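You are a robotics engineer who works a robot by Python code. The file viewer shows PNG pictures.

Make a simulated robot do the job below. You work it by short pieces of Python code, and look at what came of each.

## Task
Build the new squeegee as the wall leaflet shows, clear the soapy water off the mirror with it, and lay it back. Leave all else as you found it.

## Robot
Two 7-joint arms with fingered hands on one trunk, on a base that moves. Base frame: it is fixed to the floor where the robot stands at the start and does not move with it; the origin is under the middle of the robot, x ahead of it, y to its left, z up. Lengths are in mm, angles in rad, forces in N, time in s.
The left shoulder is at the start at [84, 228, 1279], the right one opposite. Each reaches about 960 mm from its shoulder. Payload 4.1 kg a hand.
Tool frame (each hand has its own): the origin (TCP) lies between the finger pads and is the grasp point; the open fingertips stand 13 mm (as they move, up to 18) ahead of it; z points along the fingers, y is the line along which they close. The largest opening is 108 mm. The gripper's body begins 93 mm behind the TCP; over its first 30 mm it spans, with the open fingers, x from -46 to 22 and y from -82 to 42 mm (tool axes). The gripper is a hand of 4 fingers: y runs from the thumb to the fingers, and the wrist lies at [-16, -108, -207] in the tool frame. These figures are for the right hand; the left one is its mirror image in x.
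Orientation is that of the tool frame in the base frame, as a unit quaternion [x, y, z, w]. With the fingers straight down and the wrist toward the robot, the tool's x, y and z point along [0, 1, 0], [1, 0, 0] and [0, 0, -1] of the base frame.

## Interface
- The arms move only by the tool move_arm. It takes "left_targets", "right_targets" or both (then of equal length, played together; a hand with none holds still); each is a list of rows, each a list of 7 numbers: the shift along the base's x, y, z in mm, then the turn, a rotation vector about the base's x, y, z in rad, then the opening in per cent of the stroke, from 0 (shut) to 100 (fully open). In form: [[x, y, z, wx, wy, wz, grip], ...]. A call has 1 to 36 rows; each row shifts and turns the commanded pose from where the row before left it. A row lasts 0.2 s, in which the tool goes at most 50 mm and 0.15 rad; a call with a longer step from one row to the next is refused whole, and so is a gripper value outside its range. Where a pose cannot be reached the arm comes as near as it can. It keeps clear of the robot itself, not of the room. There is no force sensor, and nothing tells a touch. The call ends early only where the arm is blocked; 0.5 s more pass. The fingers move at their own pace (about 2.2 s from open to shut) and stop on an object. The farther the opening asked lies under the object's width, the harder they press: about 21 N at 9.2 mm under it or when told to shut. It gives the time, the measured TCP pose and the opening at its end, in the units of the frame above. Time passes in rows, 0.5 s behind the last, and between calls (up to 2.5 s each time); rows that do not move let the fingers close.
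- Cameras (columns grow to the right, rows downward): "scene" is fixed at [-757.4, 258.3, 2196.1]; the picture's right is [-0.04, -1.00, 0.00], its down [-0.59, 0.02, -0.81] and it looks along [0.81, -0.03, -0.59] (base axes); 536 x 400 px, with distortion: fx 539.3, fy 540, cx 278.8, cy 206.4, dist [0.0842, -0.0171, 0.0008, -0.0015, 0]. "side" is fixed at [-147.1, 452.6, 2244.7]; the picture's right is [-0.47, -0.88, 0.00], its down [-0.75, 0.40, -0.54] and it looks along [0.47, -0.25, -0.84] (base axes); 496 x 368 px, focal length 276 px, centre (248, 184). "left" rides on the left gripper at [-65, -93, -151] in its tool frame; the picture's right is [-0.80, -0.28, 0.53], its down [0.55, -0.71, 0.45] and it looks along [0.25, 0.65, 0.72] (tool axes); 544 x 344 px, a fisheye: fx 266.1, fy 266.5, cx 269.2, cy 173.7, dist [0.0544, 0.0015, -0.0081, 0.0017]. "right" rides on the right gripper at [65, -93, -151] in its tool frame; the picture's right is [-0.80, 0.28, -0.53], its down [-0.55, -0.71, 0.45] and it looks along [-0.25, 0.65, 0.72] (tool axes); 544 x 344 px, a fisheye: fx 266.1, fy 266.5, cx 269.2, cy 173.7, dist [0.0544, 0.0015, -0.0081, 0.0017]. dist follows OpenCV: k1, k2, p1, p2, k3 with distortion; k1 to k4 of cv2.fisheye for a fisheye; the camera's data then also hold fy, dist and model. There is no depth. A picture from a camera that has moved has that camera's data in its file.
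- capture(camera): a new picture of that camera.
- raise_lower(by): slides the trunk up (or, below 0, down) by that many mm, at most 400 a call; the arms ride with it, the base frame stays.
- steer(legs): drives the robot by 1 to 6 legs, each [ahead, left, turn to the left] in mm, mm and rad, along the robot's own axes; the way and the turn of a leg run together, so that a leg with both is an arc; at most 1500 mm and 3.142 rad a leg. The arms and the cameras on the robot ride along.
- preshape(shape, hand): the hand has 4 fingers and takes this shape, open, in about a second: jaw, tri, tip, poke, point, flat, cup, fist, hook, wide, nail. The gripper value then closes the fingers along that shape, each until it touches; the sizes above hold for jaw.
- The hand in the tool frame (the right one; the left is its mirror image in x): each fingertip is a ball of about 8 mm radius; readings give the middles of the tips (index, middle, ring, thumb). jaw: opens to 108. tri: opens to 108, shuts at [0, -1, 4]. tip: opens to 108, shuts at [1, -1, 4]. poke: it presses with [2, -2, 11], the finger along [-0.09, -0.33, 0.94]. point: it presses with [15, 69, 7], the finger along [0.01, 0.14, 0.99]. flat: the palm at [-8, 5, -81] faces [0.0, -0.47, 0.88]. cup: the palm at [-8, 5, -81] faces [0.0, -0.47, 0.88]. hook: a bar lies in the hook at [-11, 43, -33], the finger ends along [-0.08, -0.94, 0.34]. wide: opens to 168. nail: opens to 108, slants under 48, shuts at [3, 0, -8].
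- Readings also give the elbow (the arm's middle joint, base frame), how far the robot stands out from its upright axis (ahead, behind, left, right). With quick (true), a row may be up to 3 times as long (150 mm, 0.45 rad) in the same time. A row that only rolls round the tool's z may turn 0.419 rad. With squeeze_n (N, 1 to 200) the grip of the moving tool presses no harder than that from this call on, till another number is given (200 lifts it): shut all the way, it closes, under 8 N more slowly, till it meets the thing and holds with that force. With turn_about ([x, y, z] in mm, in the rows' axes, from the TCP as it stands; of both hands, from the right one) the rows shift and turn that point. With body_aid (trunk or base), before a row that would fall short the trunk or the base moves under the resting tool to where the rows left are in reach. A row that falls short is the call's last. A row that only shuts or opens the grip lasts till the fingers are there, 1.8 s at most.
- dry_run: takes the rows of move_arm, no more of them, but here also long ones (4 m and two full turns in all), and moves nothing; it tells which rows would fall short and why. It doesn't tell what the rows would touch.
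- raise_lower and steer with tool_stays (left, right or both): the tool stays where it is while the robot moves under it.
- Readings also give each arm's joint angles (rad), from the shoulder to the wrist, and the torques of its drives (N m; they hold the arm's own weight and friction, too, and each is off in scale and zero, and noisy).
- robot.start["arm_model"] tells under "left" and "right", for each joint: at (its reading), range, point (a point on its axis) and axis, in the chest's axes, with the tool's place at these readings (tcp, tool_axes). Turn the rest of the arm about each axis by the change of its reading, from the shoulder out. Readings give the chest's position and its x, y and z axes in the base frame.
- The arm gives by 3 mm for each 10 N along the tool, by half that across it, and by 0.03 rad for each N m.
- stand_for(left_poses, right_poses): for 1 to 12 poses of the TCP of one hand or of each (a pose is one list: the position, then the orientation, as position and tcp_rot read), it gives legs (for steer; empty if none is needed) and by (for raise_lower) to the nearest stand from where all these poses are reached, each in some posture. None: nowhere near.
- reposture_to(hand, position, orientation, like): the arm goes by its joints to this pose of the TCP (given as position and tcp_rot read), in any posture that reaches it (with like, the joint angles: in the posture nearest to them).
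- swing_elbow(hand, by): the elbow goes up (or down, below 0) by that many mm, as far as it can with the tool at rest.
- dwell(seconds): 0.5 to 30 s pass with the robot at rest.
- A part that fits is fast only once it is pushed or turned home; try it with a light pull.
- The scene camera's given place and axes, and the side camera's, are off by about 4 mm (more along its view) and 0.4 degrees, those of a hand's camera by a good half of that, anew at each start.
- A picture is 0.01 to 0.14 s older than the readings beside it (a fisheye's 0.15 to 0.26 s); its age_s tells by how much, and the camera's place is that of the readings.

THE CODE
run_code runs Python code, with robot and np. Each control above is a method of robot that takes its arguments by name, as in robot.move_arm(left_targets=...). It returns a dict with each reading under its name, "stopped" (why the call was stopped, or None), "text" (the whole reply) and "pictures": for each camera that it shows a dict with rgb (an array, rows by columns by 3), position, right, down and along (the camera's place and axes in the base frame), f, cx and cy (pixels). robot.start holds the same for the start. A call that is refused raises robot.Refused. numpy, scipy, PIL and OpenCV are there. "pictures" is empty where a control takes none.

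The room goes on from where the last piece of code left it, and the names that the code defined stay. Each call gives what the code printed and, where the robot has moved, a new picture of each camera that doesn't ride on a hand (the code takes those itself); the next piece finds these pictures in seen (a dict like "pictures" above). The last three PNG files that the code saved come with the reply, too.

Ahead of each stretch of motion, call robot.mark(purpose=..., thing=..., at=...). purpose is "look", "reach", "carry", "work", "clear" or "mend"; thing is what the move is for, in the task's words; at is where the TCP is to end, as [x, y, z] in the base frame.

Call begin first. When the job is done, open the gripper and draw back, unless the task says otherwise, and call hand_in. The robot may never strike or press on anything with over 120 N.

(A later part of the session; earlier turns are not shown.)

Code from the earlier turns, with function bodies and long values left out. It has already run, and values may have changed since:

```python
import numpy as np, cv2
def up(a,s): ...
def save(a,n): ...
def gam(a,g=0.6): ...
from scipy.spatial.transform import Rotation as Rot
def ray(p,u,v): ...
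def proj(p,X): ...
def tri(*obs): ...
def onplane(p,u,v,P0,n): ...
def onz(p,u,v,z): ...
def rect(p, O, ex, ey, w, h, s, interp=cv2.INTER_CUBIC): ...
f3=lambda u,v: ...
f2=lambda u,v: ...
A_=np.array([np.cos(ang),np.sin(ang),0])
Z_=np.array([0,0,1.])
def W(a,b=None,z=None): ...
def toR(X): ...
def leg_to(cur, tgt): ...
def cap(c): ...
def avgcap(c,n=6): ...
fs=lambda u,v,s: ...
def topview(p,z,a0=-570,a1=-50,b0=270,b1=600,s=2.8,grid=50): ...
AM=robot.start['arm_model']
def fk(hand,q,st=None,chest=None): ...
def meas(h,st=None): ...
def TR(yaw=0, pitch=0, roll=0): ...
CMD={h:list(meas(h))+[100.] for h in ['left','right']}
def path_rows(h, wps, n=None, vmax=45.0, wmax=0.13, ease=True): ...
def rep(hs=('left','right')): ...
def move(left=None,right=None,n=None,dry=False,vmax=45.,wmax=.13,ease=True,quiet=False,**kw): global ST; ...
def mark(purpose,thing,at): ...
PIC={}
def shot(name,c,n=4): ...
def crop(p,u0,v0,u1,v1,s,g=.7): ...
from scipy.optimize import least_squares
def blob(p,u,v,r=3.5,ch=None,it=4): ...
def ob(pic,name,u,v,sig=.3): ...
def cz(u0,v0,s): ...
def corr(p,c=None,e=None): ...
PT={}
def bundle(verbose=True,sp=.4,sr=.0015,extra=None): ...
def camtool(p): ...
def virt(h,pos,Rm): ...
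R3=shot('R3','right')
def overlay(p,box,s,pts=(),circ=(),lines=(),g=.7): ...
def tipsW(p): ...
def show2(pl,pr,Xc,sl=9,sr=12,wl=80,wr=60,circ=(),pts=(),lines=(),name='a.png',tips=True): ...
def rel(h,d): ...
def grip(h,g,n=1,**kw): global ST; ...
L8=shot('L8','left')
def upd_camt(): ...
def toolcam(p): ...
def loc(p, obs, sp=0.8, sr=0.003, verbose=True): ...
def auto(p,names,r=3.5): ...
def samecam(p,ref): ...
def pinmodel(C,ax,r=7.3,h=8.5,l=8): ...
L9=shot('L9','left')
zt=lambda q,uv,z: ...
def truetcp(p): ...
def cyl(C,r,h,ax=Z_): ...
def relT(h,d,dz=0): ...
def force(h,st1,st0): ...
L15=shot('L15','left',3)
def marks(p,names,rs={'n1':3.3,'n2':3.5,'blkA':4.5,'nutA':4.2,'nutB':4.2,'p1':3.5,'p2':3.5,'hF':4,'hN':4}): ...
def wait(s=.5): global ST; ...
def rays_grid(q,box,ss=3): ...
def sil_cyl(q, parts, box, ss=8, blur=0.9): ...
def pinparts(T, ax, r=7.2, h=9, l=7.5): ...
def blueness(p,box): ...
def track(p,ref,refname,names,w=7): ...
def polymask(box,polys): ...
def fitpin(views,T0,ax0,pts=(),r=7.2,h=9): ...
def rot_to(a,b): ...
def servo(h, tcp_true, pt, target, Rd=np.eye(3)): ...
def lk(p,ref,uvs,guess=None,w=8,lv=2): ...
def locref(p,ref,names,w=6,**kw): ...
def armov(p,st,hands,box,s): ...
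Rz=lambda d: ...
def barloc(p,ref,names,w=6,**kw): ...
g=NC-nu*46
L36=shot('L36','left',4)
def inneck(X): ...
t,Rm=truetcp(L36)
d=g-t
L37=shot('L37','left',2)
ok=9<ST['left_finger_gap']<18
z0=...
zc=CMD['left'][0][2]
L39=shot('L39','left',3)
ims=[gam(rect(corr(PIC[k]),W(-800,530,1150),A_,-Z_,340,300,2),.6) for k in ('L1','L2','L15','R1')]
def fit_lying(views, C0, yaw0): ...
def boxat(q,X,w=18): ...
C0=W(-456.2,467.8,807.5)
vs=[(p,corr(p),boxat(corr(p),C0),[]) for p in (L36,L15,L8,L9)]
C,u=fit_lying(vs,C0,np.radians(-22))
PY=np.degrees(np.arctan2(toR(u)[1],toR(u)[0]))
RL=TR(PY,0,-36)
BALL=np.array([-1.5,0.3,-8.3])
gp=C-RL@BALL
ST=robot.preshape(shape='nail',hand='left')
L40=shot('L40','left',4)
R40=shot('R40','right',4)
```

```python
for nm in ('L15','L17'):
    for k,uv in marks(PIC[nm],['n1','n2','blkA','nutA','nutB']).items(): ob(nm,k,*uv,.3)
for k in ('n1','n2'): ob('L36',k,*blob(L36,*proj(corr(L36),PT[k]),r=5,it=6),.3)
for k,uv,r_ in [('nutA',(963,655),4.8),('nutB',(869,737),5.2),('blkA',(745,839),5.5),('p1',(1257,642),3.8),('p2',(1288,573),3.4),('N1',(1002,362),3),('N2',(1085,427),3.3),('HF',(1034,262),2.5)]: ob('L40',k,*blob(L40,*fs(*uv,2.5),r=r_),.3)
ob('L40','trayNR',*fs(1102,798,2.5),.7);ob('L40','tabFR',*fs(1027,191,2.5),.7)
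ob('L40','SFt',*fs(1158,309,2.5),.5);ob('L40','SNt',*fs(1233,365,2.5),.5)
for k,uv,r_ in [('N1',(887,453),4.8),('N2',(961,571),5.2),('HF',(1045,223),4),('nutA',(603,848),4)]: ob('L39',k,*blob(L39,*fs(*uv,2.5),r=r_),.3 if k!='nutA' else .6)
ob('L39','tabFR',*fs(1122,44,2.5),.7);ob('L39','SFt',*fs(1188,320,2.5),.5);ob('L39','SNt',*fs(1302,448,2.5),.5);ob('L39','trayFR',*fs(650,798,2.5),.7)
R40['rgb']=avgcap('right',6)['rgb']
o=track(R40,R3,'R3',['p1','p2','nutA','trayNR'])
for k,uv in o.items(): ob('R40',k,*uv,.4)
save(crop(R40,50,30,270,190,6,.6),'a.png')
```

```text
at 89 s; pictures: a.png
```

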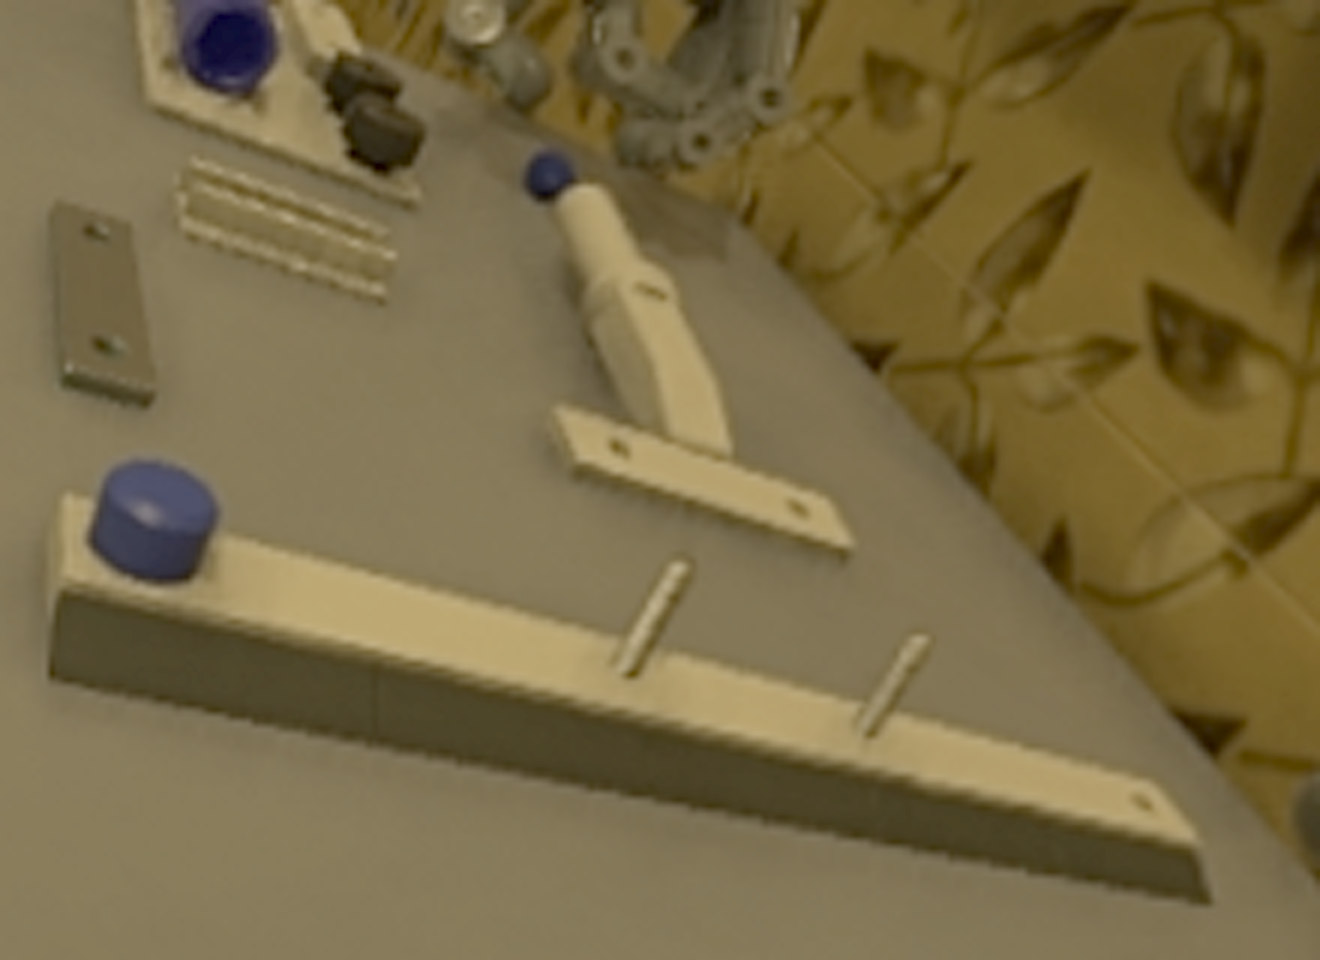

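```python
c=cz(50,30,6)
for k,uv,sg in [('N1',(797,508),.35),('N2',(619,446),.35),('HF',(1143,802),.35),('SNt',(683,562),.5),('SFt',(921,637),.5),('SNb',(626,667),.5),('SFb',(865,730),.5)]: ob('R40',k,*c(*uv),sg)
ob('L39','SFb',*fs(1184,359,2.5),.5);ob('L39','SNb',*fs(1288,481,2.5),.5)
ob('L40','SFb',*fs(1145,336,2.5),.6);ob('L40','SNb',*fs(1217,389,2.5),.6)
for k in [k for k in PT if k.endswith('_')]: PT.pop(k)
def flat(X):
    r=[(X['hF'][2]-X['hN'][2])/.2,(X['p1'][2]-X['p2'][2])/.1,(X['n1'][2]-X['n2'][2])/.1,(X['N1'][2]-X['N2'][2])/.1,(X['N1'][2]-X['n1'][2])/.15,(X['HF'][2]-X['hF'][2])/.1,(X['SFb'][2]-X['HF'][2])/.2,(X['SNb'][2]-X['HF'][2])/.2,(X['nutA'][2]-X['nutB'][2])/.1,(X['SFt'][2]-X['SNt'][2])/.1]
    r+=list((X['SFt']-X['SFb'])[:2]/.15)+list((X['SNt']-X['SNb'])[:2]/.15)
    return r
bundle(sp=.8,sr=.0025,extra=flat)
upd_camt()
cl=cz(235,175,8)
thumb=[cl(225,500),cl(300,460),cl(370,470),cl(420,520),cl(420,700),cl(200,700)];pal=[cl(100,300),cl(200,420),cl(245,510),cl(245,700),cl(100,700)]
ql=corr(L40)
C1,u1=fit_lying([(L40,ql,(254,218,290,246),[thumb,pal])],W(-455.6,468.3,807.6),np.radians(-18))
for p in (L36,L15): fit_lying([(p,corr(p),boxat(corr(p),C0),[])],W(-455.6,468.3,807.6),np.radians(-18))
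t,Rm=truetcp(L40);print('tcp',toR(t),toR(CMD['left'][0]),'ball-C',toR(t+Rm@BALL-C1))
save(overlay(L40,(245,205,305,255),14,circ=sum(pinparts(C1-u1*4.4,u1,7.2,8.8,8),[]),g=.6),'a.png')
```

```text
cost 60.9 n 232
CAL L [-0.1  0.8 -0.1 -4.9 -1.7 -1. ] [0.9 1.1 1.  1.8 2.  2. ]
CAL R [ 1.5 -1.8  1.2 -1.4  0.8  0.7] [1.4 1.1 1.2 2.3 2.  2. ]
L1 [-0.  -0.1 -0.3 -0.9  0.2  2.7]
L15 [-0.4 -0.4  0.5 -0.2 -0.8 -5. ]
L17 [ 0.1  0.   0.2 -0.5  0.6  0.2]
L2 [-0.8  0.5 -1.3  0.3  1.8  0.5]
L3 [-0.4  0.3  0.  -0.   0.2 -1.4]
L36 [-0.   0.3  0.3  0.2 -0.1  0. ]
L39 [-0.1 -0.3 -0.2  0.9  0.3 -1.3]
L40 [ 0.3 -0.2  0.4 -0.8  1.7 -1.4]
L8 [ 0.8 -0.   0.3  0.5 -0.9  0.5]
L9 [ 0.  -0.3  0.2 -0.3 -2.2  6.1]
R1 [ 0.3  0.   0.4  2.  -0.6  1.3]
R2 [-0.2  0.8 -1.   0.   1.6 -0.3]
R3 [-0.1 -0.2  0.5 -4.7 -1.9 -3.5]
R40 [ 0.6 -0.3 -0.2  1.9  0.5  0.6]
HF [-170.4  520.6  808.3] [1.1 1.  1.1]
N1 [-267.   479.2  805.9] [1.  0.9 1.1]
N2 [-266.7  431.2  805.9] [0.9 0.8 1.1]
SFb [-172.5  446.1  808.4] [1.  0.9 1.1]
SFt [-172.6  446.1  828.2] [1.  0.9 1.1]
SNb [-174.2  397.9  808.4] [1.  1.  1.1]
SNt [-174.2  397.9  828.2] [1.  0.9 1.1]
bFL [-178.7  533.1  808.5] [1.1 1.1 1.3]
bFR [-158.   533.   808.4] [1.2 1.2 1.4]
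bNL [-176.6  312.9  807.7] [1.1 1.  1.3]
bNR [-156.7  312.9  807.3] [1.1 1.  1.3]
blkA [-481.2  397.3  811.5] [0.9 0.8 1.2]
blkNR [-466.6  387.6  811. ] [1.  1.  1.6]
hF [-168.1  522.1  808.3] [1.  0.9 1.1]
hN [-166.6  323.4  808.1] [1.  0.9 1.1]
lipF [-146.6  532.1  801.8] [1.1 1.6 1.5]
lipN [-144.9  313.   800.7] [1.1 1.  1.3]
n1 [-398.8  547.   805.9] [0.9 0.9 1.1]
n2 [-387.5  500.3  805.9] [0.9 0.8 1.1]
nFL [-411.7  558.1  805.7] [1.1 1.6 1.7]
nFR [-392.5  562.   805. ] [1.  1.3 1.5]
nNL [-393.5  485.1  807.2] [1.1 1.5 1.9]
nNR [-375.   489.7  804.5] [1.1 1.4 1.8]
nutA [-403.1  398.6  818.6] [0.9 0.8 1.1]
nutB [-441.2  398.5  818.6] [0.9 0.8 1.1]
p1 [-292.8  321.5  803.8] [1.  0.9 1.1]
p2 [-244.6  322.2  803.8] [1.  0.9 1.1]
pinA [-480.8  397.   820.6] [1.  1.  1.6]
pinB [-523.1  397.8  819.6] [1.  1.  1.4]
sFbase [-168.4  446.9  808. ] [1.1 1.2 1.3]
sFtop [-168.4  446.7  828.4] [1.  1.  1.2]
sNbase [-167.2  398.6  807.8] [1.2 1.2 1.3]
sNtop [-167.6  398.3  828.7] [1.1 1.  1.2]
spig [-514.6  495.9  816.7] [1.8 3.3 3.6]
tabFL [-559.3  587.5  797.4] [1.9 2.9 3.1]
tabFR [-62.8 588.7 800.1] [1.8 1.4 1.7]
trayFR [-391.1  412.9  803.4] [1.  1.  1.5]
trayNR [-391.5  337.7  803.8] [1.  0.9 1.2]
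{('L40', 'SFb'): array([-1.3,  0.6]), ('L40', 'SNb'): array([-1.3,  2. ])}
left 39 [ -64.4  -92.5 -151.5] [0.9 0.8 0.8] [[-0.7978, -0.2834, 0.5322], [0.5493, -0.7058, 0.4475], [0.2488, 0.6493, 0.7187]]
right 35 [  64.7  -93.3 -152.3] [0.7 0.3 0.8] [[-0.7978, 0.2832, -0.5323], [-0.5495, -0.7049, 0.4485], [-0.2482, 0.6503, 0.718]]
cost 22 [-454.5  469.   807.3] -19.192933756914268
cost 27 [-455.3  468.2  807.8] -16.762208482049317
cost 25 [-455.6  468.5  807.8] -18.459529913238168
tcp [-451.6  466.3  822.7] [-452.2  466.7  823.1] ball-C [-0.4 -1.3 23. ]
at 89 s; pictures: a.png
```

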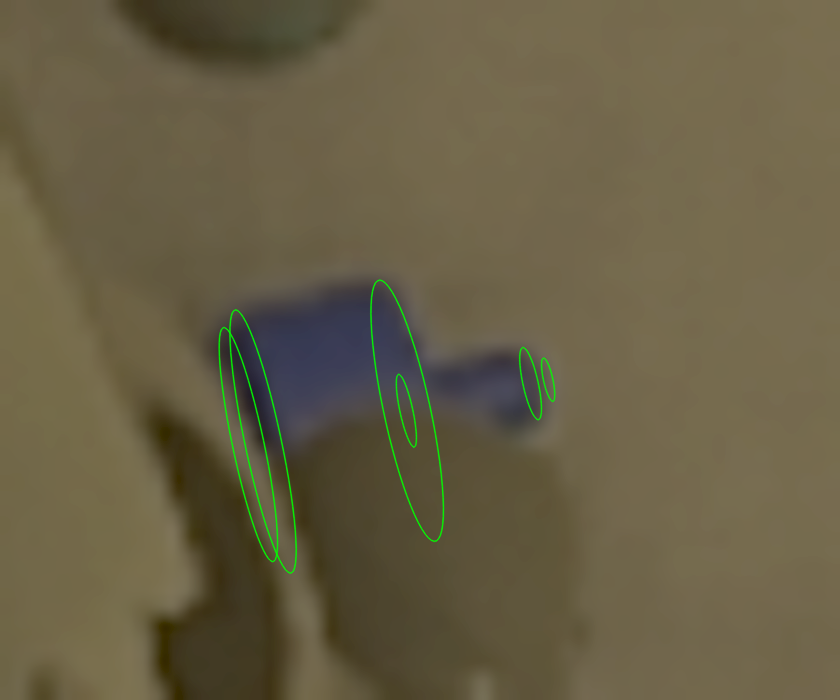

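```python
p_=rel('left',[0.3,1.1,-21.8])
move([(p_+[0,0,8],None,21),(p_,None,21)],vmax=7);wait(.5)
L41=shot('L41','left',4);R41=shot('R41','right',4)
print('F',force('left',L41['st'],L40['st']))
save(np.hstack([crop(L41,235,175,325,265,8,.6),crop(R41,110,10,190,90,9,.6)]),'a.png')
```

```text
rows 5 clock 89.8
left pos [-452.8  467.4  802.4] err [-0.9 -0.3  1.1] rot err mrad [-0.3  2.8  2.4] gap 23.9 elbow [-802.8  190.5 1143.1] q [0.974, 0.993, -1.693, 1.611, 0.215, 0.017, 1.883]
   tips [[-2.0, 19.8, -7.4], [9.3, -4.1, -51.2], [27.0, -7.8, -59.0], [0.5, -19.9, -8.9]] tq [18.44, 8.89, 7.33, 0.99, -0.26, 0.37, -0.05]
F [-0.7 -0.2  2.6]
at 90 s; pictures: scene, side, a.png
```

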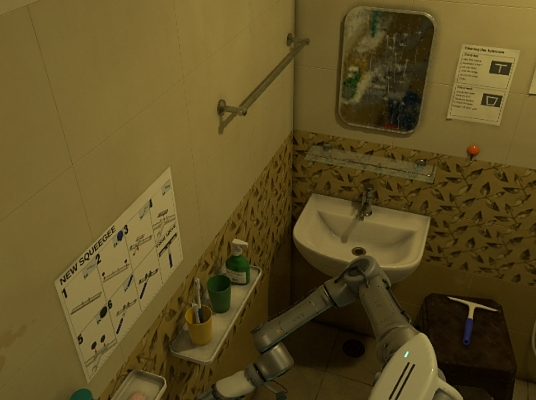

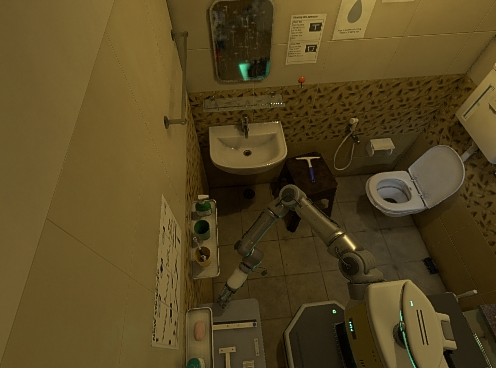

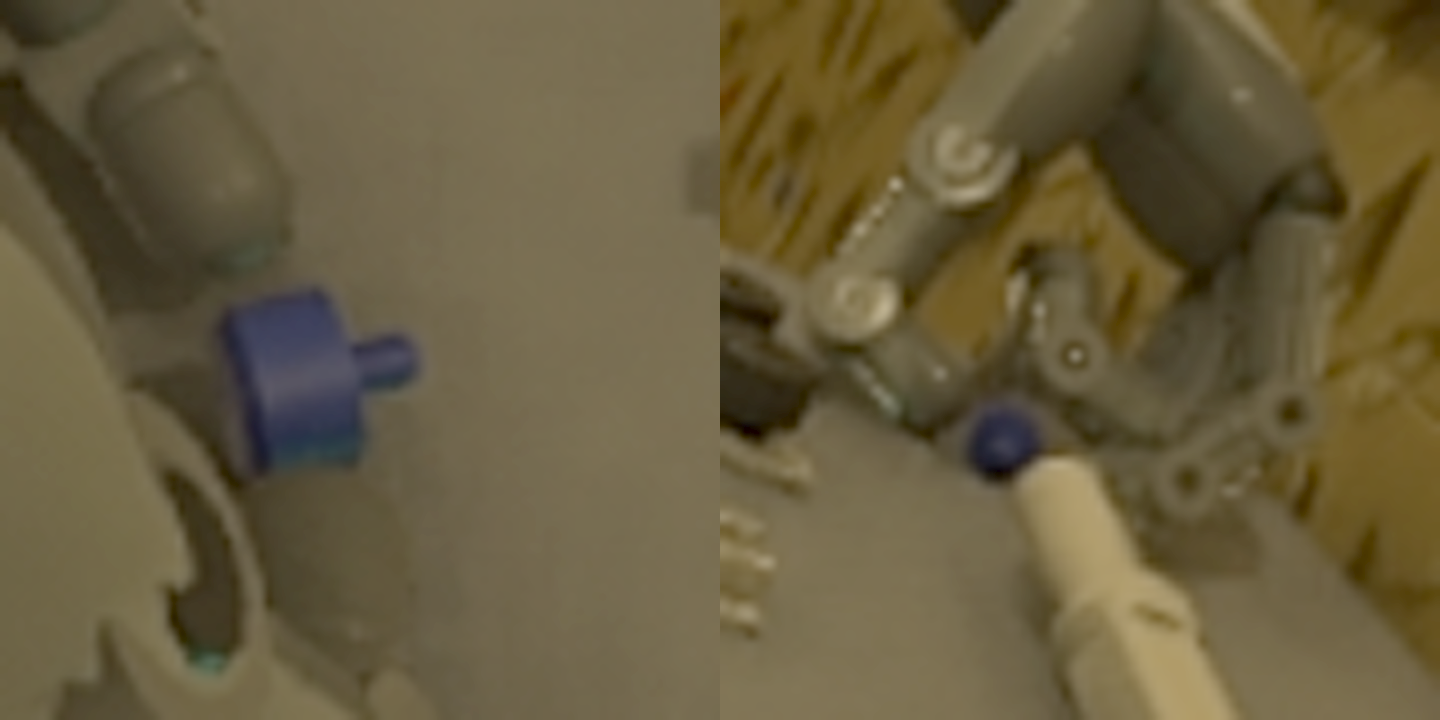

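```python
move([(CMD['left'][0]+u1*1.2+[0,0,.7],None,21)],n=1,quiet=True)
grip('left',0,squeeze_n=4);wait(1.0);rep(['left'])
L42=shot('L42','left',3);R42=shot('R42','right',3)
save(np.hstack([crop(L42,235,175,325,265,8,.6),crop(R42,110,10,190,90,9,.6)]),'a.png')
```

```text
left pos [-449.9  467.3  801.8] err [ 0.8 -0.1 -0.2] rot err mrad [-0.3  2.8  2.4] gap 13.0 elbow [-802.9  188.5 1142.4] q [0.974, 0.993, -1.691, 1.614, 0.213, 0.012, 1.883]
   tips [[-2.4, 14.2, -7.1], [8.4, -4.2, -52.9], [27.2, -7.9, -61.2], [-1.0, -15.3, -9.2]] tq [18.62, 9.1, 8.17, 0.67, -0.28, 0.43, -0.02]
left pos [-450.   467.3  801.9] err [ 0.7 -0.1 -0.1] rot err mrad [-0.3  2.8  2.4] gap 12.6 elbow [-802.9  188.5 1142.4] q [0.974, 0.993, -1.691, 1.614, 0.213, 0.012, 1.883]
   tips [[-2.4, 14.2, -7.1], [9.0, -3.8, -57.6], [27.1, -6.4, -65.1], [-1.1, -13.7, -9.3]] tq [19.32, 9.47, 7.99, 0.83, -0.2, 0.51, 0.02]
at 92 s; pictures: scene, side, a.png
```

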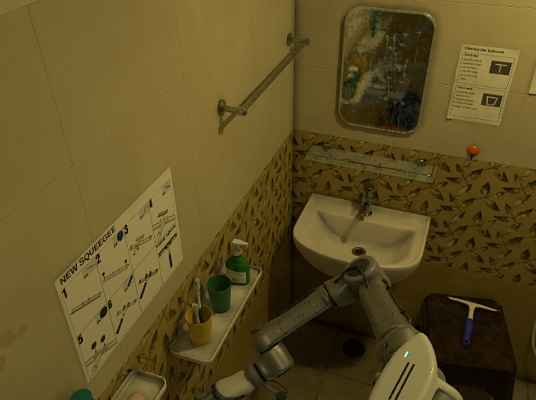

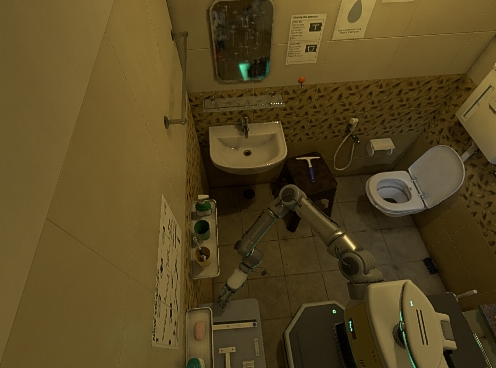

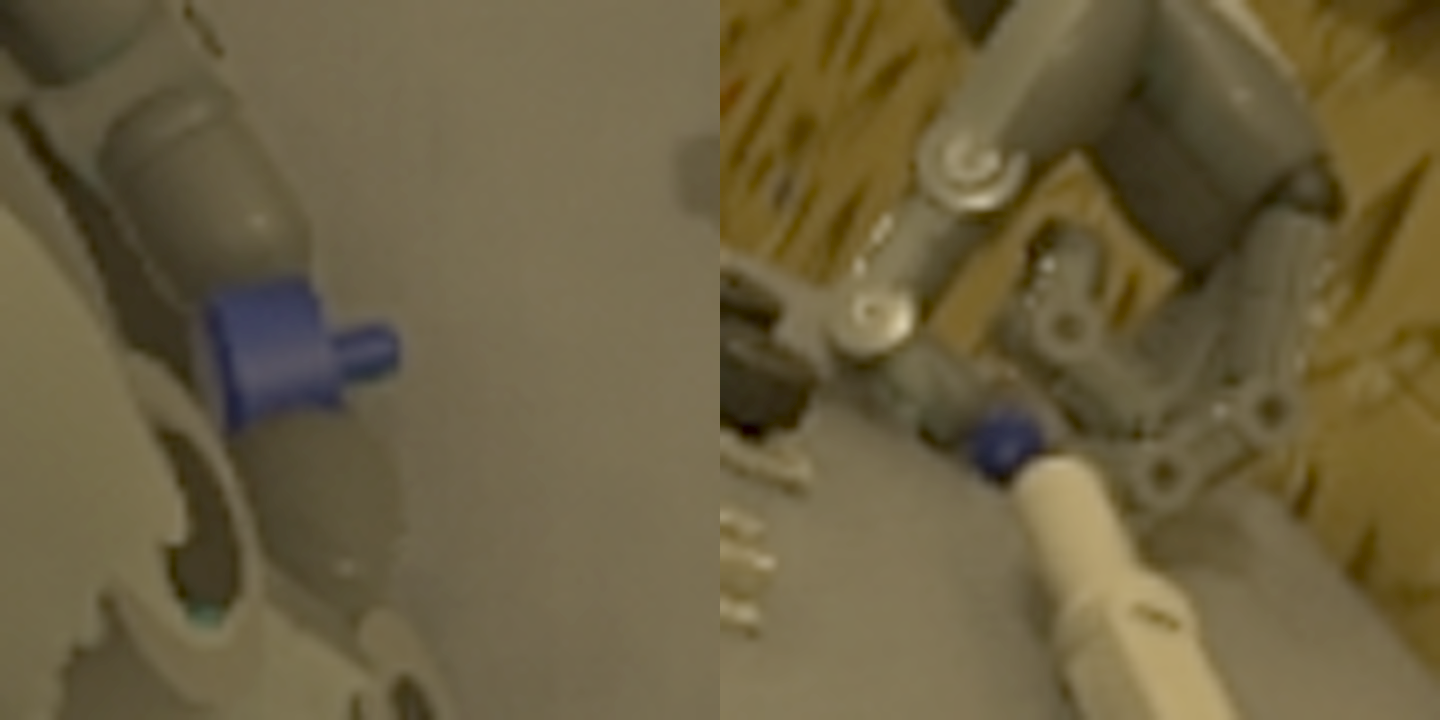

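```python
mark('carry','first blue pin',PT['HF']+[0,0,12])
move([(rel('left',[0,0,6]),None,0),(rel('left',[0,0,24]),None,0)],n=5,vmax=8);wait(.5)
L43=shot('L43','left',4);R43=shot('R43','right',4)
save(np.hstack([crop(L43,235,175,325,265,8,.6),crop(R43,110,0,190,80,9,.6)]),'a.png')
BOX={'table':([-560,290,765],[-62,590,800]),'lwall':([-2000,587,0],[1200,900,2500]),'fwall':([1120,-1300,0],[1400,900,2500]),'soapshelf':([-378,488,1035],[-125,590,1072]),'bottle':([-365,505,1060],[-290,570,1262]),'cupshelf':([18,458,940],[420,590,978]),'cups':([60,485,970],[400,575,1170]),'tap':([-760,503,1015],[-503,590,1070]),'rail':([430,495,1505],[1045,590,1540]),'glass':([1005,-5,1038],[1125,500,1075]),'basin':([730,-10,640],[1125,500,830]),'stool':([590,-480,0],[1060,10,470]),'mirror':([1095,90,1175],[1125,412,1645])}
def capsules(h,q,st=None,chest=None):
    t,Rt,P_,ax=fk(h,q,st,chest);sg=1 if h=='left' else -1;mx=-1 if h=='left' else 1
    T_=lambda v:t+Rt@(np.array(v,float)*[mx,1,1])
    w6=ax[5]*sg
    return {'upper':(P_[2],P_[3],62),'elbow':(P_[3]-ax[3]*55,P_[3]+ax[3]*55,60),'fore1':(P_[3],P_[4],50),'fore2':(P_[4]+w6*25,P_[5]+w6*80,40),'wrist':(P_[5]-w6*15,P_[5]+w6*85,42),'flange':(P_[5],T_([-16,-45,-125]),36),'cam':(T_([65,-93,-151]),T_([60,-97,-160]),18),'palm':(T_([-12,-35,-120]),T_([-12,10,-85]),32)}
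def segbox(a,b,lo,hi):
    P_=toR(np.linspace(a,b,15));return np.linalg.norm(np.maximum(np.maximum(np.array(lo)-P_,P_-np.array(hi)),0),axis=1).min()
def clear(h,q,st=None,chest=None,n=3,other=True):
    out=[];cp=capsules(h,q,st,chest)
    for k,(a,b,r_) in cp.items():
        for bn,(lo,hi) in BOX.items(): out.append((round(segbox(a,b,lo,hi)-r_),k,bn))
    return sorted(out)[:n]
def ik_path(h,poses,q0,st=None,chest=None):
    q=np.array(q0,float);lim=np.array(AM[h]['range']);out=[]
    t,Rt,_,_=fk(h,q,st,chest)
    for p,Rm in poses:
        for _ in range(25):
            t,Rt,P_,ax=fk(h,q,st,chest);e=np.r_[(p-t)/300,Rot.from_matrix(Rm@Rt.T).as_rotvec()]
            if np.abs(e).max()<1e-3: break
            J=np.vstack([np.cross(ax,t-P_).T/300,ax.T]);e=e*min(1,.2/np.abs(e).max())
            q=np.clip(q+J.T@np.linalg.solve(J@J.T+1e-3*np.eye(6),e),lim[:,0],lim[:,1])
        out.append((q.copy(),np.abs(e).max()))
    return out
def preview(h,wps,every=3,q0=None,**kw):
    rows,_=path_rows(h,wps,**kw);p,Rm=CMD[h][0].copy(),CMD[h][1];poses=[]
    for r_ in rows: p=p+r_[:3];Rm=Rot.from_rotvec(r_[3:6]).as_matrix()@Rm;poses.append((p,Rm))
    o=ik_path(h,poses,ST[h+'_joint angles'] if q0 is None else q0)
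    for i,(q,e) in enumerate(o):
        if i%every==0 or i==len(o)-1: print(i,np.round(q,2).tolist(),'err %.3f'%e,toR(fk(h,q)[2][3]).round(),clear(h,q))
    return o
print(clear('left',ST['left_joint angles']))
for yw in (-55,-75):
    RF=TR(yw,0,54);pf=PT['HF']+[0,0,24]-RF@BALL
    wp=[(W(-400,470,870),TR((PY*2+yw)/3,0,-8),0),(pf+W(-60,-10,35),TR(yw,0,45),0),(pf,RF,0)]
    print('yaw',yw);preview('left',wp,every=4);move(wp,dry=True)
```

```text
rows 5 clock 93.7
left pos [-450.2  467.3  825.4] err [ 0.5 -0.1 -0.6] rot err mrad [-0.3  4.7  2.2] gap 12.5 elbow [-807.1  188.6 1167.5] q [1.026, 1.031, -1.719, 1.672, 0.227, -0.003, 1.904]
   tips [[-2.5, 14.2, -6.6], [9.0, -3.8, -57.6], [27.1, -6.4, -65.1], [-1.1, -13.7, -9.3]] tq [19.66, 8.57, 8.06, 0.6, -0.17, 0.7, 0.02]
[(49, 'wrist', 'tap'), (58, 'palm', 'table'), (62, 'palm', 'lwall')]
yaw -55
0 [1.07, 1.02, -1.76, 1.68, 0.22, -0.03, 1.9] err 0.000 [-805.  201. 1173.] [(45, 'wrist', 'tap'), (57, 'flange', 'tap'), (60, 'palm', 'lwall')]
4 [1.5, 0.89, -2.12, 1.85, 0.25, -0.36, 1.85] err 0.000 [-733.  268. 1277.] [(40, 'flange', 'tap'), (48, 'palm', 'tap'), (54, 'wrist', 'tap')]
8 [1.65, 0.57, -2.24, 1.82, 0.24, -0.71, 1.75] err 0.000 [-612.  314. 1297.] [(30, 'flange', 'soapshelf'), (34, 'palm', 'soapshelf'), (60, 'flange', 'bottle')]
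12 [1.74, 0.22, -2.34, 1.67, 0.31, -0.96, 1.58] err 0.000 [-474.  318. 1290.] [(54, 'flange', 'soapshelf'), (58, 'palm', 'soapshelf'), (74, 'palm', 'lwall')]
15 [1.67, -0.07, -2.41, 1.37, 0.44, -1.05, 1.47] err 0.000 [-384.  291. 1227.] [(47, 'cam', 'table'), (56, 'palm', 'table'), (73, 'palm', 'lwall')]
16 rows; every row is in reach
left fingertips at the last pose, as now bent (base frame): [[53.0, 550.0, 830.0], [43.0, 512.0, 868.0], [39.0, 516.0, 887.0], [26.0, 542.0, 832.0]]
yaw -75
0 [1.07, 1.02, -1.76, 1.67, 0.22, -0.02, 1.9] err 0.000 [-804.  201. 1172.] [(44, 'wrist', 'tap'), (56, 'flange', 'tap'), (59, 'palm', 'lwall')]
4 [1.49, 0.9, -2.13, 1.79, 0.2, -0.21, 1.83] err 0.000 [-737.  266. 1274.] [(29, 'flange', 'tap'), (41, 'palm', 'tap'), (41, 'wrist', 'tap')]
8 [1.59, 0.68, -2.2, 1.78, 0.06, -0.48, 1.7] err 0.000 [-656.  303. 1286.] [(25, 'flange', 'soapshelf'), (31, 'palm', 'soapshelf'), (55, 'flange', 'bottle')]
12 [1.65, 0.43, -2.28, 1.68, -0.07, -0.69, 1.54] err 0.000 [-561.  322. 1279.] [(45, 'flange', 'soapshelf'), (52, 'palm', 'soapshelf'), (75, 'flange', 'bottle')]
16 [1.59, 0.11, -2.35, 1.41, -0.05, -0.87, 1.42] err 0.000 [-455.  313. 1218.] [(47, 'cam', 'table'), (56, 'palm', 'table'), (79, 'flange', 'table')]
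17 rows; every row is in reach
left fingertips at the last pose, as now bent (base frame): [[53.0, 545.0, 830.0], [31.0, 513.0, 868.0], [29.0, 518.0, 888.0], [26.0, 547.0, 832.0]]
at 94 s; pictures: scene, side, a.png
```

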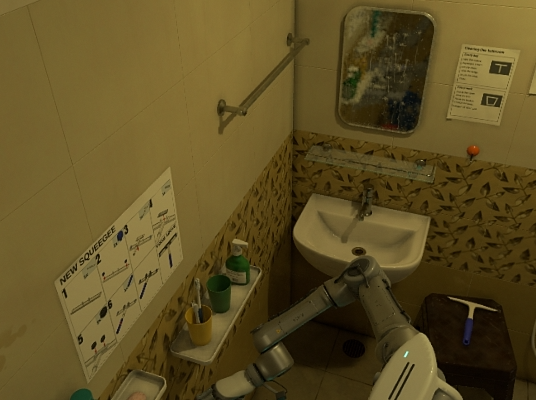

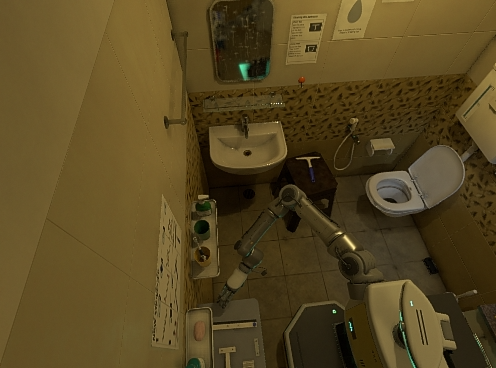

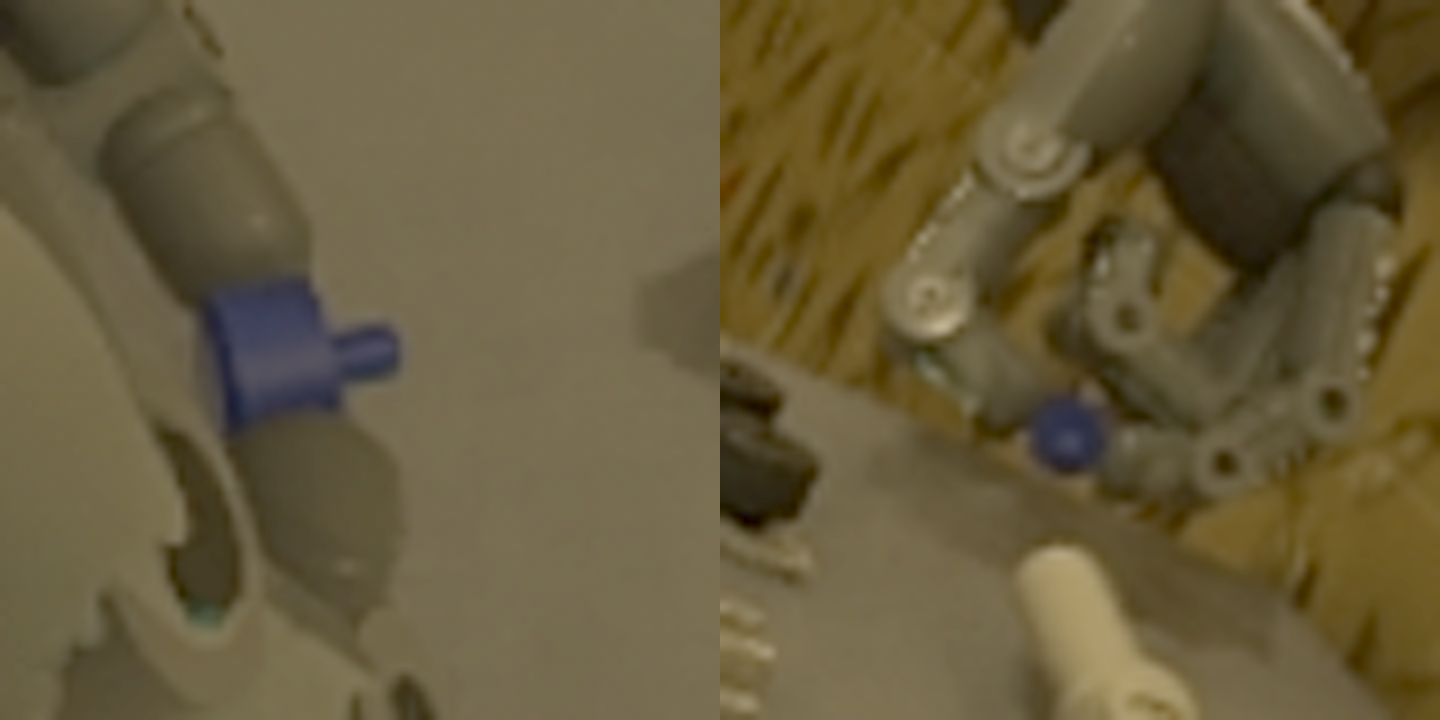

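```python
# pin in the tool frame, from the left picture at the pinch
yw=-85;RF=TR(yw,0,54);pf=PT['HF']+[0,0,23]-RF@BALL
wp=[(W(-390,445,865),TR(-35,0,-10),0),(pf+W(-50,-30,32),TR(yw+5,0,46),0),(pf+[0,0,12],RF,0),(pf,RF,0)]
o=preview('left',wp,every=3)
move(wp,[(None,None,25)],wmax=.14);wait(.5)
print(clear('left',ST['left_joint angles']))
L44=shot('L44','left',6);R44=shot('R44','right',6)
save(np.hstack([crop(L44,240,185,330,275,8,.6),crop(R44,215,120,275,180,12,.6)]),'a.png')
save(up(gam(L44['rgb']),2.5),'b.png');save(up(gam(R44['rgb']),2.5),'c.png')
```

```text
0 [1.07, 1.02, -1.76, 1.68, 0.22, -0.03, 1.9] err 0.000 [-805.  201. 1172.] [(46, 'wrist', 'tap'), (58, 'flange', 'tap'), (62, 'palm', 'lwall')]
3 [1.38, 0.94, -2.03, 1.83, 0.19, -0.24, 1.85] err 0.000 [-760.  251. 1247.] [(47, 'flange', 'tap'), (56, 'palm', 'tap'), (59, 'wrist', 'tap')]
6 [1.52, 0.78, -2.13, 1.86, 0.1, -0.44, 1.75] err 0.000 [-698.  287. 1272.] [(45, 'flange', 'soapshelf'), (46, 'palm', 'soapshelf'), (77, 'flange', 'bottle')]
9 [1.57, 0.61, -2.18, 1.81, -0.02, -0.6, 1.63] err 0.000 [-635.  310. 1270.] [(51, 'flange', 'soapshelf'), (54, 'palm', 'soapshelf'), (80, 'flange', 'bottle')]
12 [1.61, 0.44, -2.24, 1.71, -0.13, -0.71, 1.49] err 0.000 [-568.  322. 1265.] [(64, 'flange', 'soapshelf'), (69, 'palm', 'soapshelf'), (94, 'flange', 'bottle')]
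15 [1.55, 0.23, -2.27, 1.43, -0.28, -0.73, 1.39] err 0.000 [-499.  320. 1220.] [(62, 'cam', 'table'), (70, 'palm', 'table'), (74, 'fore2', 'soapshelf')]
16 [1.52, 0.21, -2.28, 1.37, -0.31, -0.72, 1.4] err 0.000 [-495.  317. 1204.] [(46, 'cam', 'table'), (55, 'palm', 'table'), (75, 'fore2', 'soapshelf')]
rows 16 clock 97.9
left pos [-170.8  527.6  826.3] err [ 0.5 -0.6 -1.3] rot err mrad [ 2.  -2.4  2.9] gap 12.4 elbow [-509.4  313.8 1190.1] q [1.456, 0.236, -2.204, 1.375, -0.314, -0.723, 1.3]
   tips [[-2.7, 13.5, -7.1], [9.0, -2.9, -58.8], [26.9, -6.9, -65.9], [-1.1, -13.7, -9.3]] tq [22.75, 5.37, 7.0, -2.22, -0.12, -0.66, 0.13]
right pos [-47.8 423.5 831.6] err [ 0.2 -1.5  1.6] rot err mrad [-1.3 -0.7  1.7] gap 27.0 elbow [ 275.9  100.  1169.7] q [0.675, 1.276, -1.225, 1.728, -2.601, -0.164, -2.466]
   tips [[9.4, 20.5, 3.8], [-9.6, 20.7, 3.7], [-27.6, 21.9, 0.3], [-1.1, -22.3, 2.7]] tq [15.53, 13.52, 8.09, 2.11, 0.81, -1.05, 0.11]
[(46, 'cam', 'table'), (56, 'palm', 'table'), (74, 'wrist', 'table')]
at 98 s; pictures: scene, side, a.png, b.png, c.png
```

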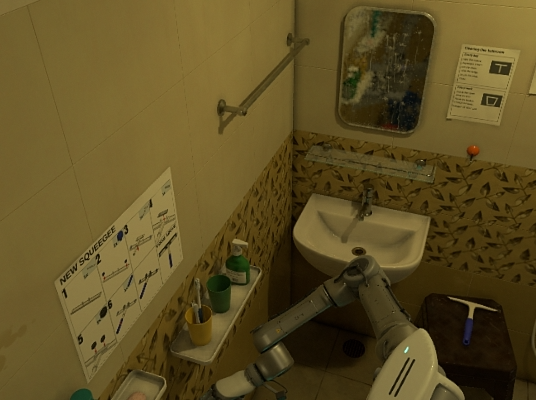

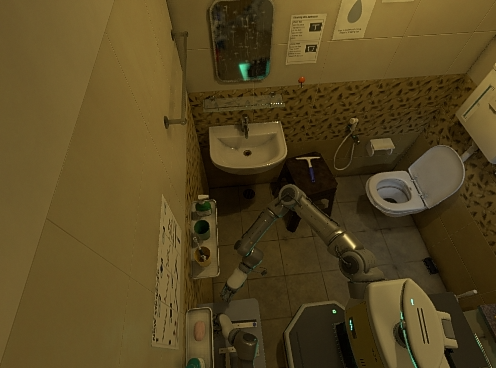

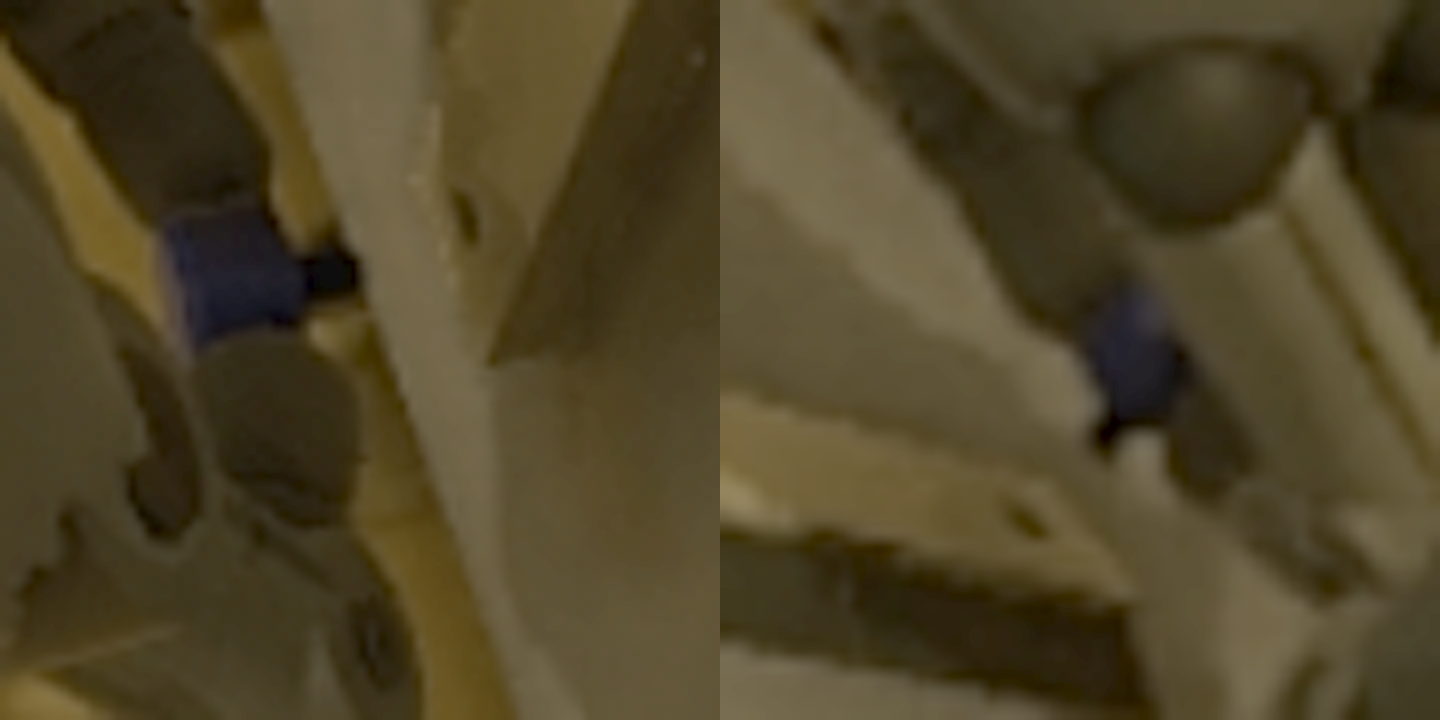

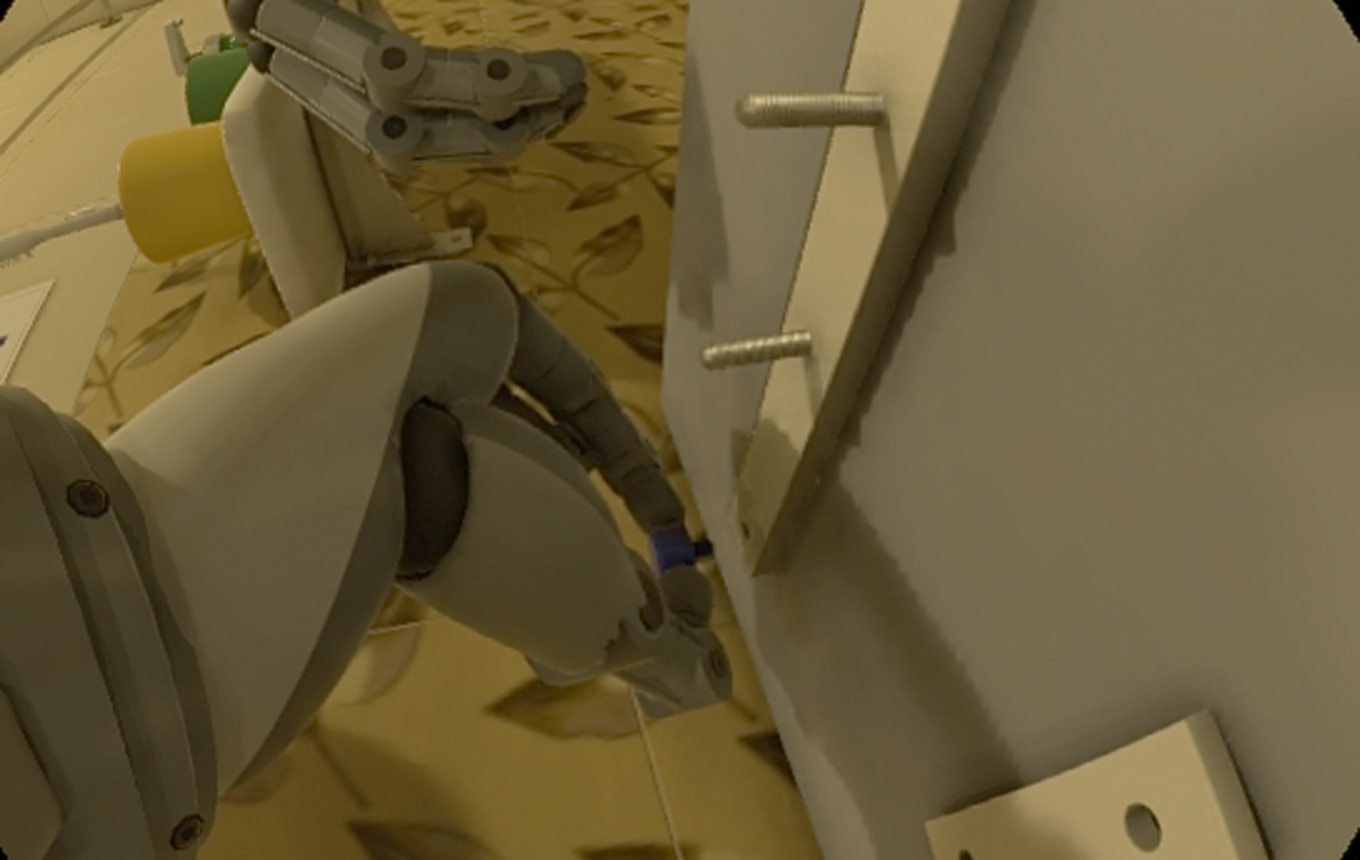

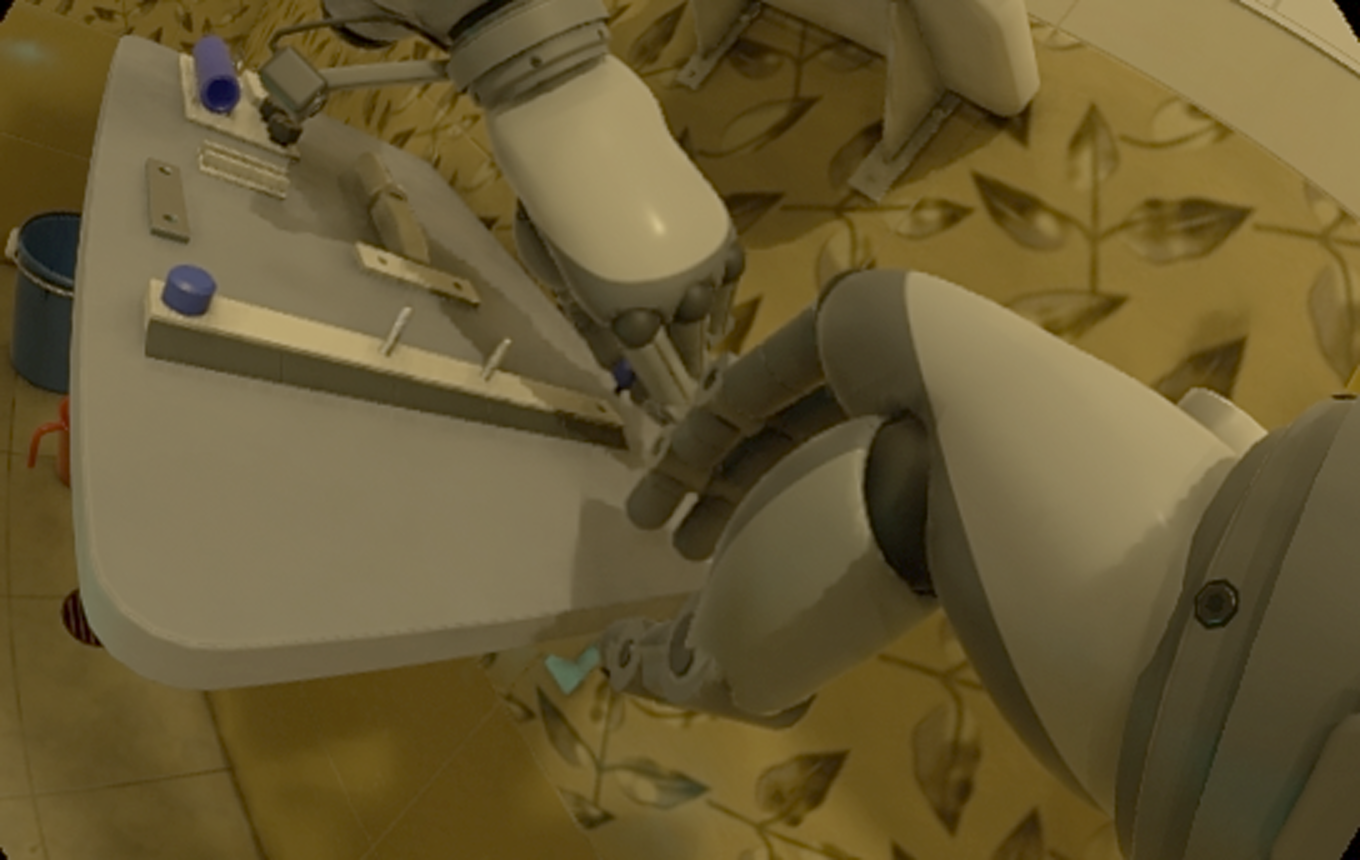

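```python
cl=cz(240,185,8);cr=cz(215-60,120,12)
R44=samecam(R44,R40)
o=track(R44,R40,'R40',['p1','p2','SNt','SNb','SFb','N2']);o['HF']=cr(1025,521);loc(R44,o,sp=1.5,sr=.005);qr=corr(R44)
loc(L44,{'HF':cl(466,215),'SFt':fs(703,356,2.5),'SFb':fs(806,343,2.5),'SNt':fs(738,111,2.5),'SNb':fs(880,108,2.5),'N1':fs(1143,827,2.5)},sp=2,sr=.004);ql=corr(L44)
H,e=tri((ql,*cl(466,215)),(qr,*cr(1025,521)));print('hole',toR(H),e)
tip,e=tri((ql,*cl(358,268)),(qr,*cr(1101,449)));print('tip',toR(tip),e,toR(tip-H))
bl2=(254,205,290,235)
T,ax=fitpin([(L44,ql,bl2,[[cl(180,345),cl(310,315),cl(370,380),cl(370,500),cl(180,500)],[cl(295,235),cl(380,235),cl(380,310),cl(295,310)],[cl(100,250),cl(160,310),cl(200,380),cl(100,400)]])],tip+[0,0,16.8],-Z_,pts=[(ql,np.array(cl(358,268)),16.8,.15),(qr,np.array(cr(1101,449)),16.8,.15),(ql,np.array(cl(306,274)),9.5,.2)],h=8.8)
circ=sum(pinparts(T,ax,7.2,8.8,8),[])+[(H,2.5,Z_)]
save(np.hstack([overlay(L44,(250,195,310,245),12,circ=circ,lines=[(H,H+[0,0,25])],g=.5),overlay(R44,(225,130,275,180),12,circ=circ,lines=[(H,H+[0,0,25])],g=.5)]),'a.png')
t,Rm=truetcp(L44);print(toR(t),(Rm.T@ax).round(3).tolist(),Rm.T@(T-t))
```

```text
loc [ 1.1  0.6 -0.2] [1.4 0.  4.8] res [   0.1   -0.     0.1    0.4    0.8   -0.5   -0.2    0.3   -0.     0.1
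 -178.8  -50.1    0.1    0.1]
loc [ 1.5  0.2 -1. ] [  9.2 146.8  -2.2] res [  0.1   0.1   3.5   3.8  -0.2  -2.    6.    0.1  -2.3  -3.3 -44.8   0.1]
hole [-170.4  520.4  808.4] [0.0, 0.0]
tip [-170.2  523.1  818.7] [0.2, 0.2] [ 0.2  2.7 10.3]
cost 224.0 top [-167.   524.9  833.8] axis [-0.192, -0.095, -0.977] tip [-170.2  523.4  817.9]
[-169.2  530.1  825.2] [-0.862, -0.057, 0.504] [ 4.1  0.5 -9.4]
at 98 s; pictures: a.png
```

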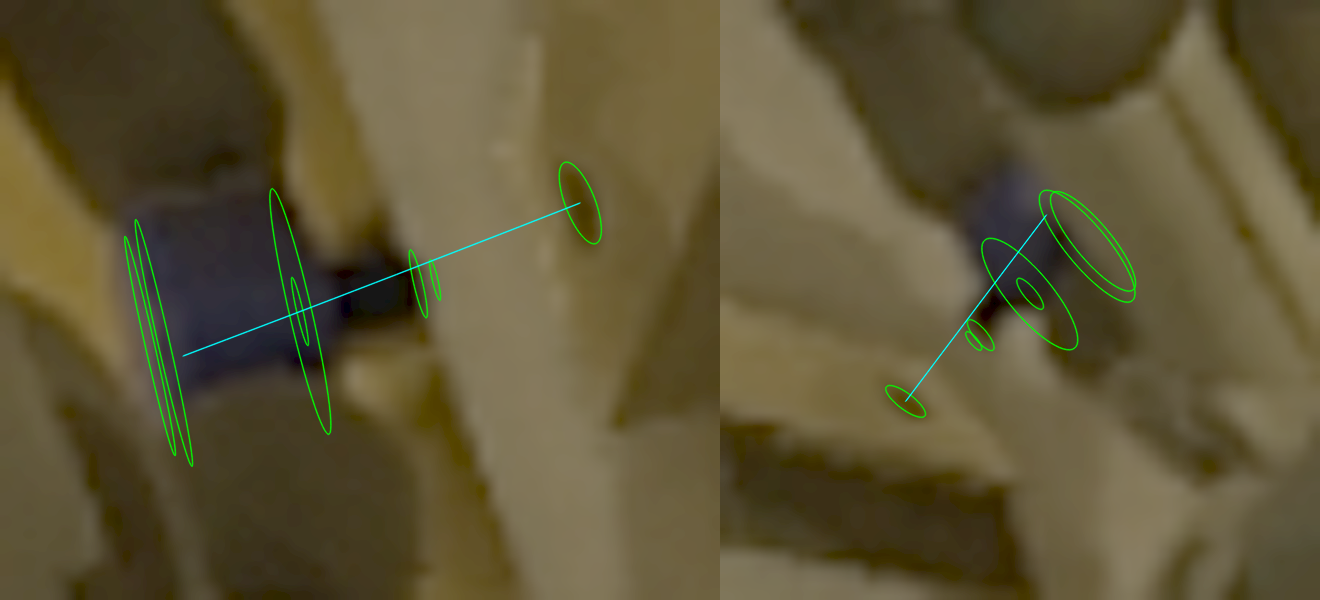

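```python
o.pop('N2');loc(R44,o,sp=1.5,sr=.005);qr=corr(R44)
loc(L44,{'HF':cl(466,215),'SFt':fs(705,356,2.5),'SFb':fs(806,343,2.5),'SNt':fs(741,111,2.5),'SNb':fs(880,108,2.5),'N2':fs(1143,827,2.5)},sp=2,sr=.004);ql=corr(L44)
H,e=tri((ql,*cl(466,215)),(qr,*cr(1025,521)));print('hole',toR(H),e)
tip,e=tri((ql,*cl(358,268)),(qr,*cr(1101,449)));print('tip',toR(tip),e,toR(tip-H))
mk=[[cl(180,345),cl(310,315),cl(370,380),cl(370,500),cl(180,500)],[cl(295,235),cl(380,235),cl(380,310),cl(295,310)],[cl(100,250),cl(160,310),cl(200,380),cl(100,400)]]
T,ax=fitpin([(L44,ql,bl2,mk)],tip+[0,0,16.8],-Z_,pts=[(ql,np.array(cl(358,268)),16.8,.15),(qr,np.array(cr(1101,449)),16.8,.15),(ql,np.array(cl(306,274)),9.5,.2),(qr,np.array(cr(1150,368)),6,.6)],h=8.8)
circ=sum(pinparts(T,ax,7.2,8.8,8),[])+[(H,2.5,Z_)]
save(np.hstack([overlay(L44,(250,195,310,245),12,circ=circ,lines=[(H,H+[0,0,25])],g=.5),overlay(R44,(225,130,275,180),12,circ=circ,lines=[(H,H+[0,0,25])],g=.5)]),'a.png')
t,Rm=truetcp(L44);print(toR(t),(Rm.T@ax).round(3).tolist(),Rm.T@(T-t),Rm.T@(tip-t))
t42,R42_=truetcp(L42);print('at pick',(R42_.T@u1).round(3).tolist(),R42_.T@(C1+u1*12.4-t42))
```

```text
loc [ 1.1  0.4 -0. ] [ 1.2 -1.1  3.4] res [-0.  -0.2 -0.   0.3  0.8 -0.5 -0.2  0.3 -0.1  0.  -0.  -0. ]
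loc [-1.6 -1.  -0.7] [4.7 1.4 3.2] res [-0.   0.2  0.5  0.8 -0.2 -0.4  1.4 -0.2 -2.3  0.  -0.1  0. ]
hole [-170.3  520.5  808.3] [0.0, 0.0]
tip [-171.   524.4  818.2] [0.2, 0.2] [-0.7  3.9  9.9]
cost 208.0 top [-170.3  525.9  833.8] axis [-0.036, -0.087, -0.996] tip [-170.9  524.4  817.6]
[-172.3  528.9  825.4] [-0.857, -0.043, 0.514] [ 4.9  1.7 -7.5] [-8.6  0.9  0.5]
at pick [-0.81, -0.025, 0.586] [-10.7  -0.5   1.2]
at 98 s; pictures: a.png
```

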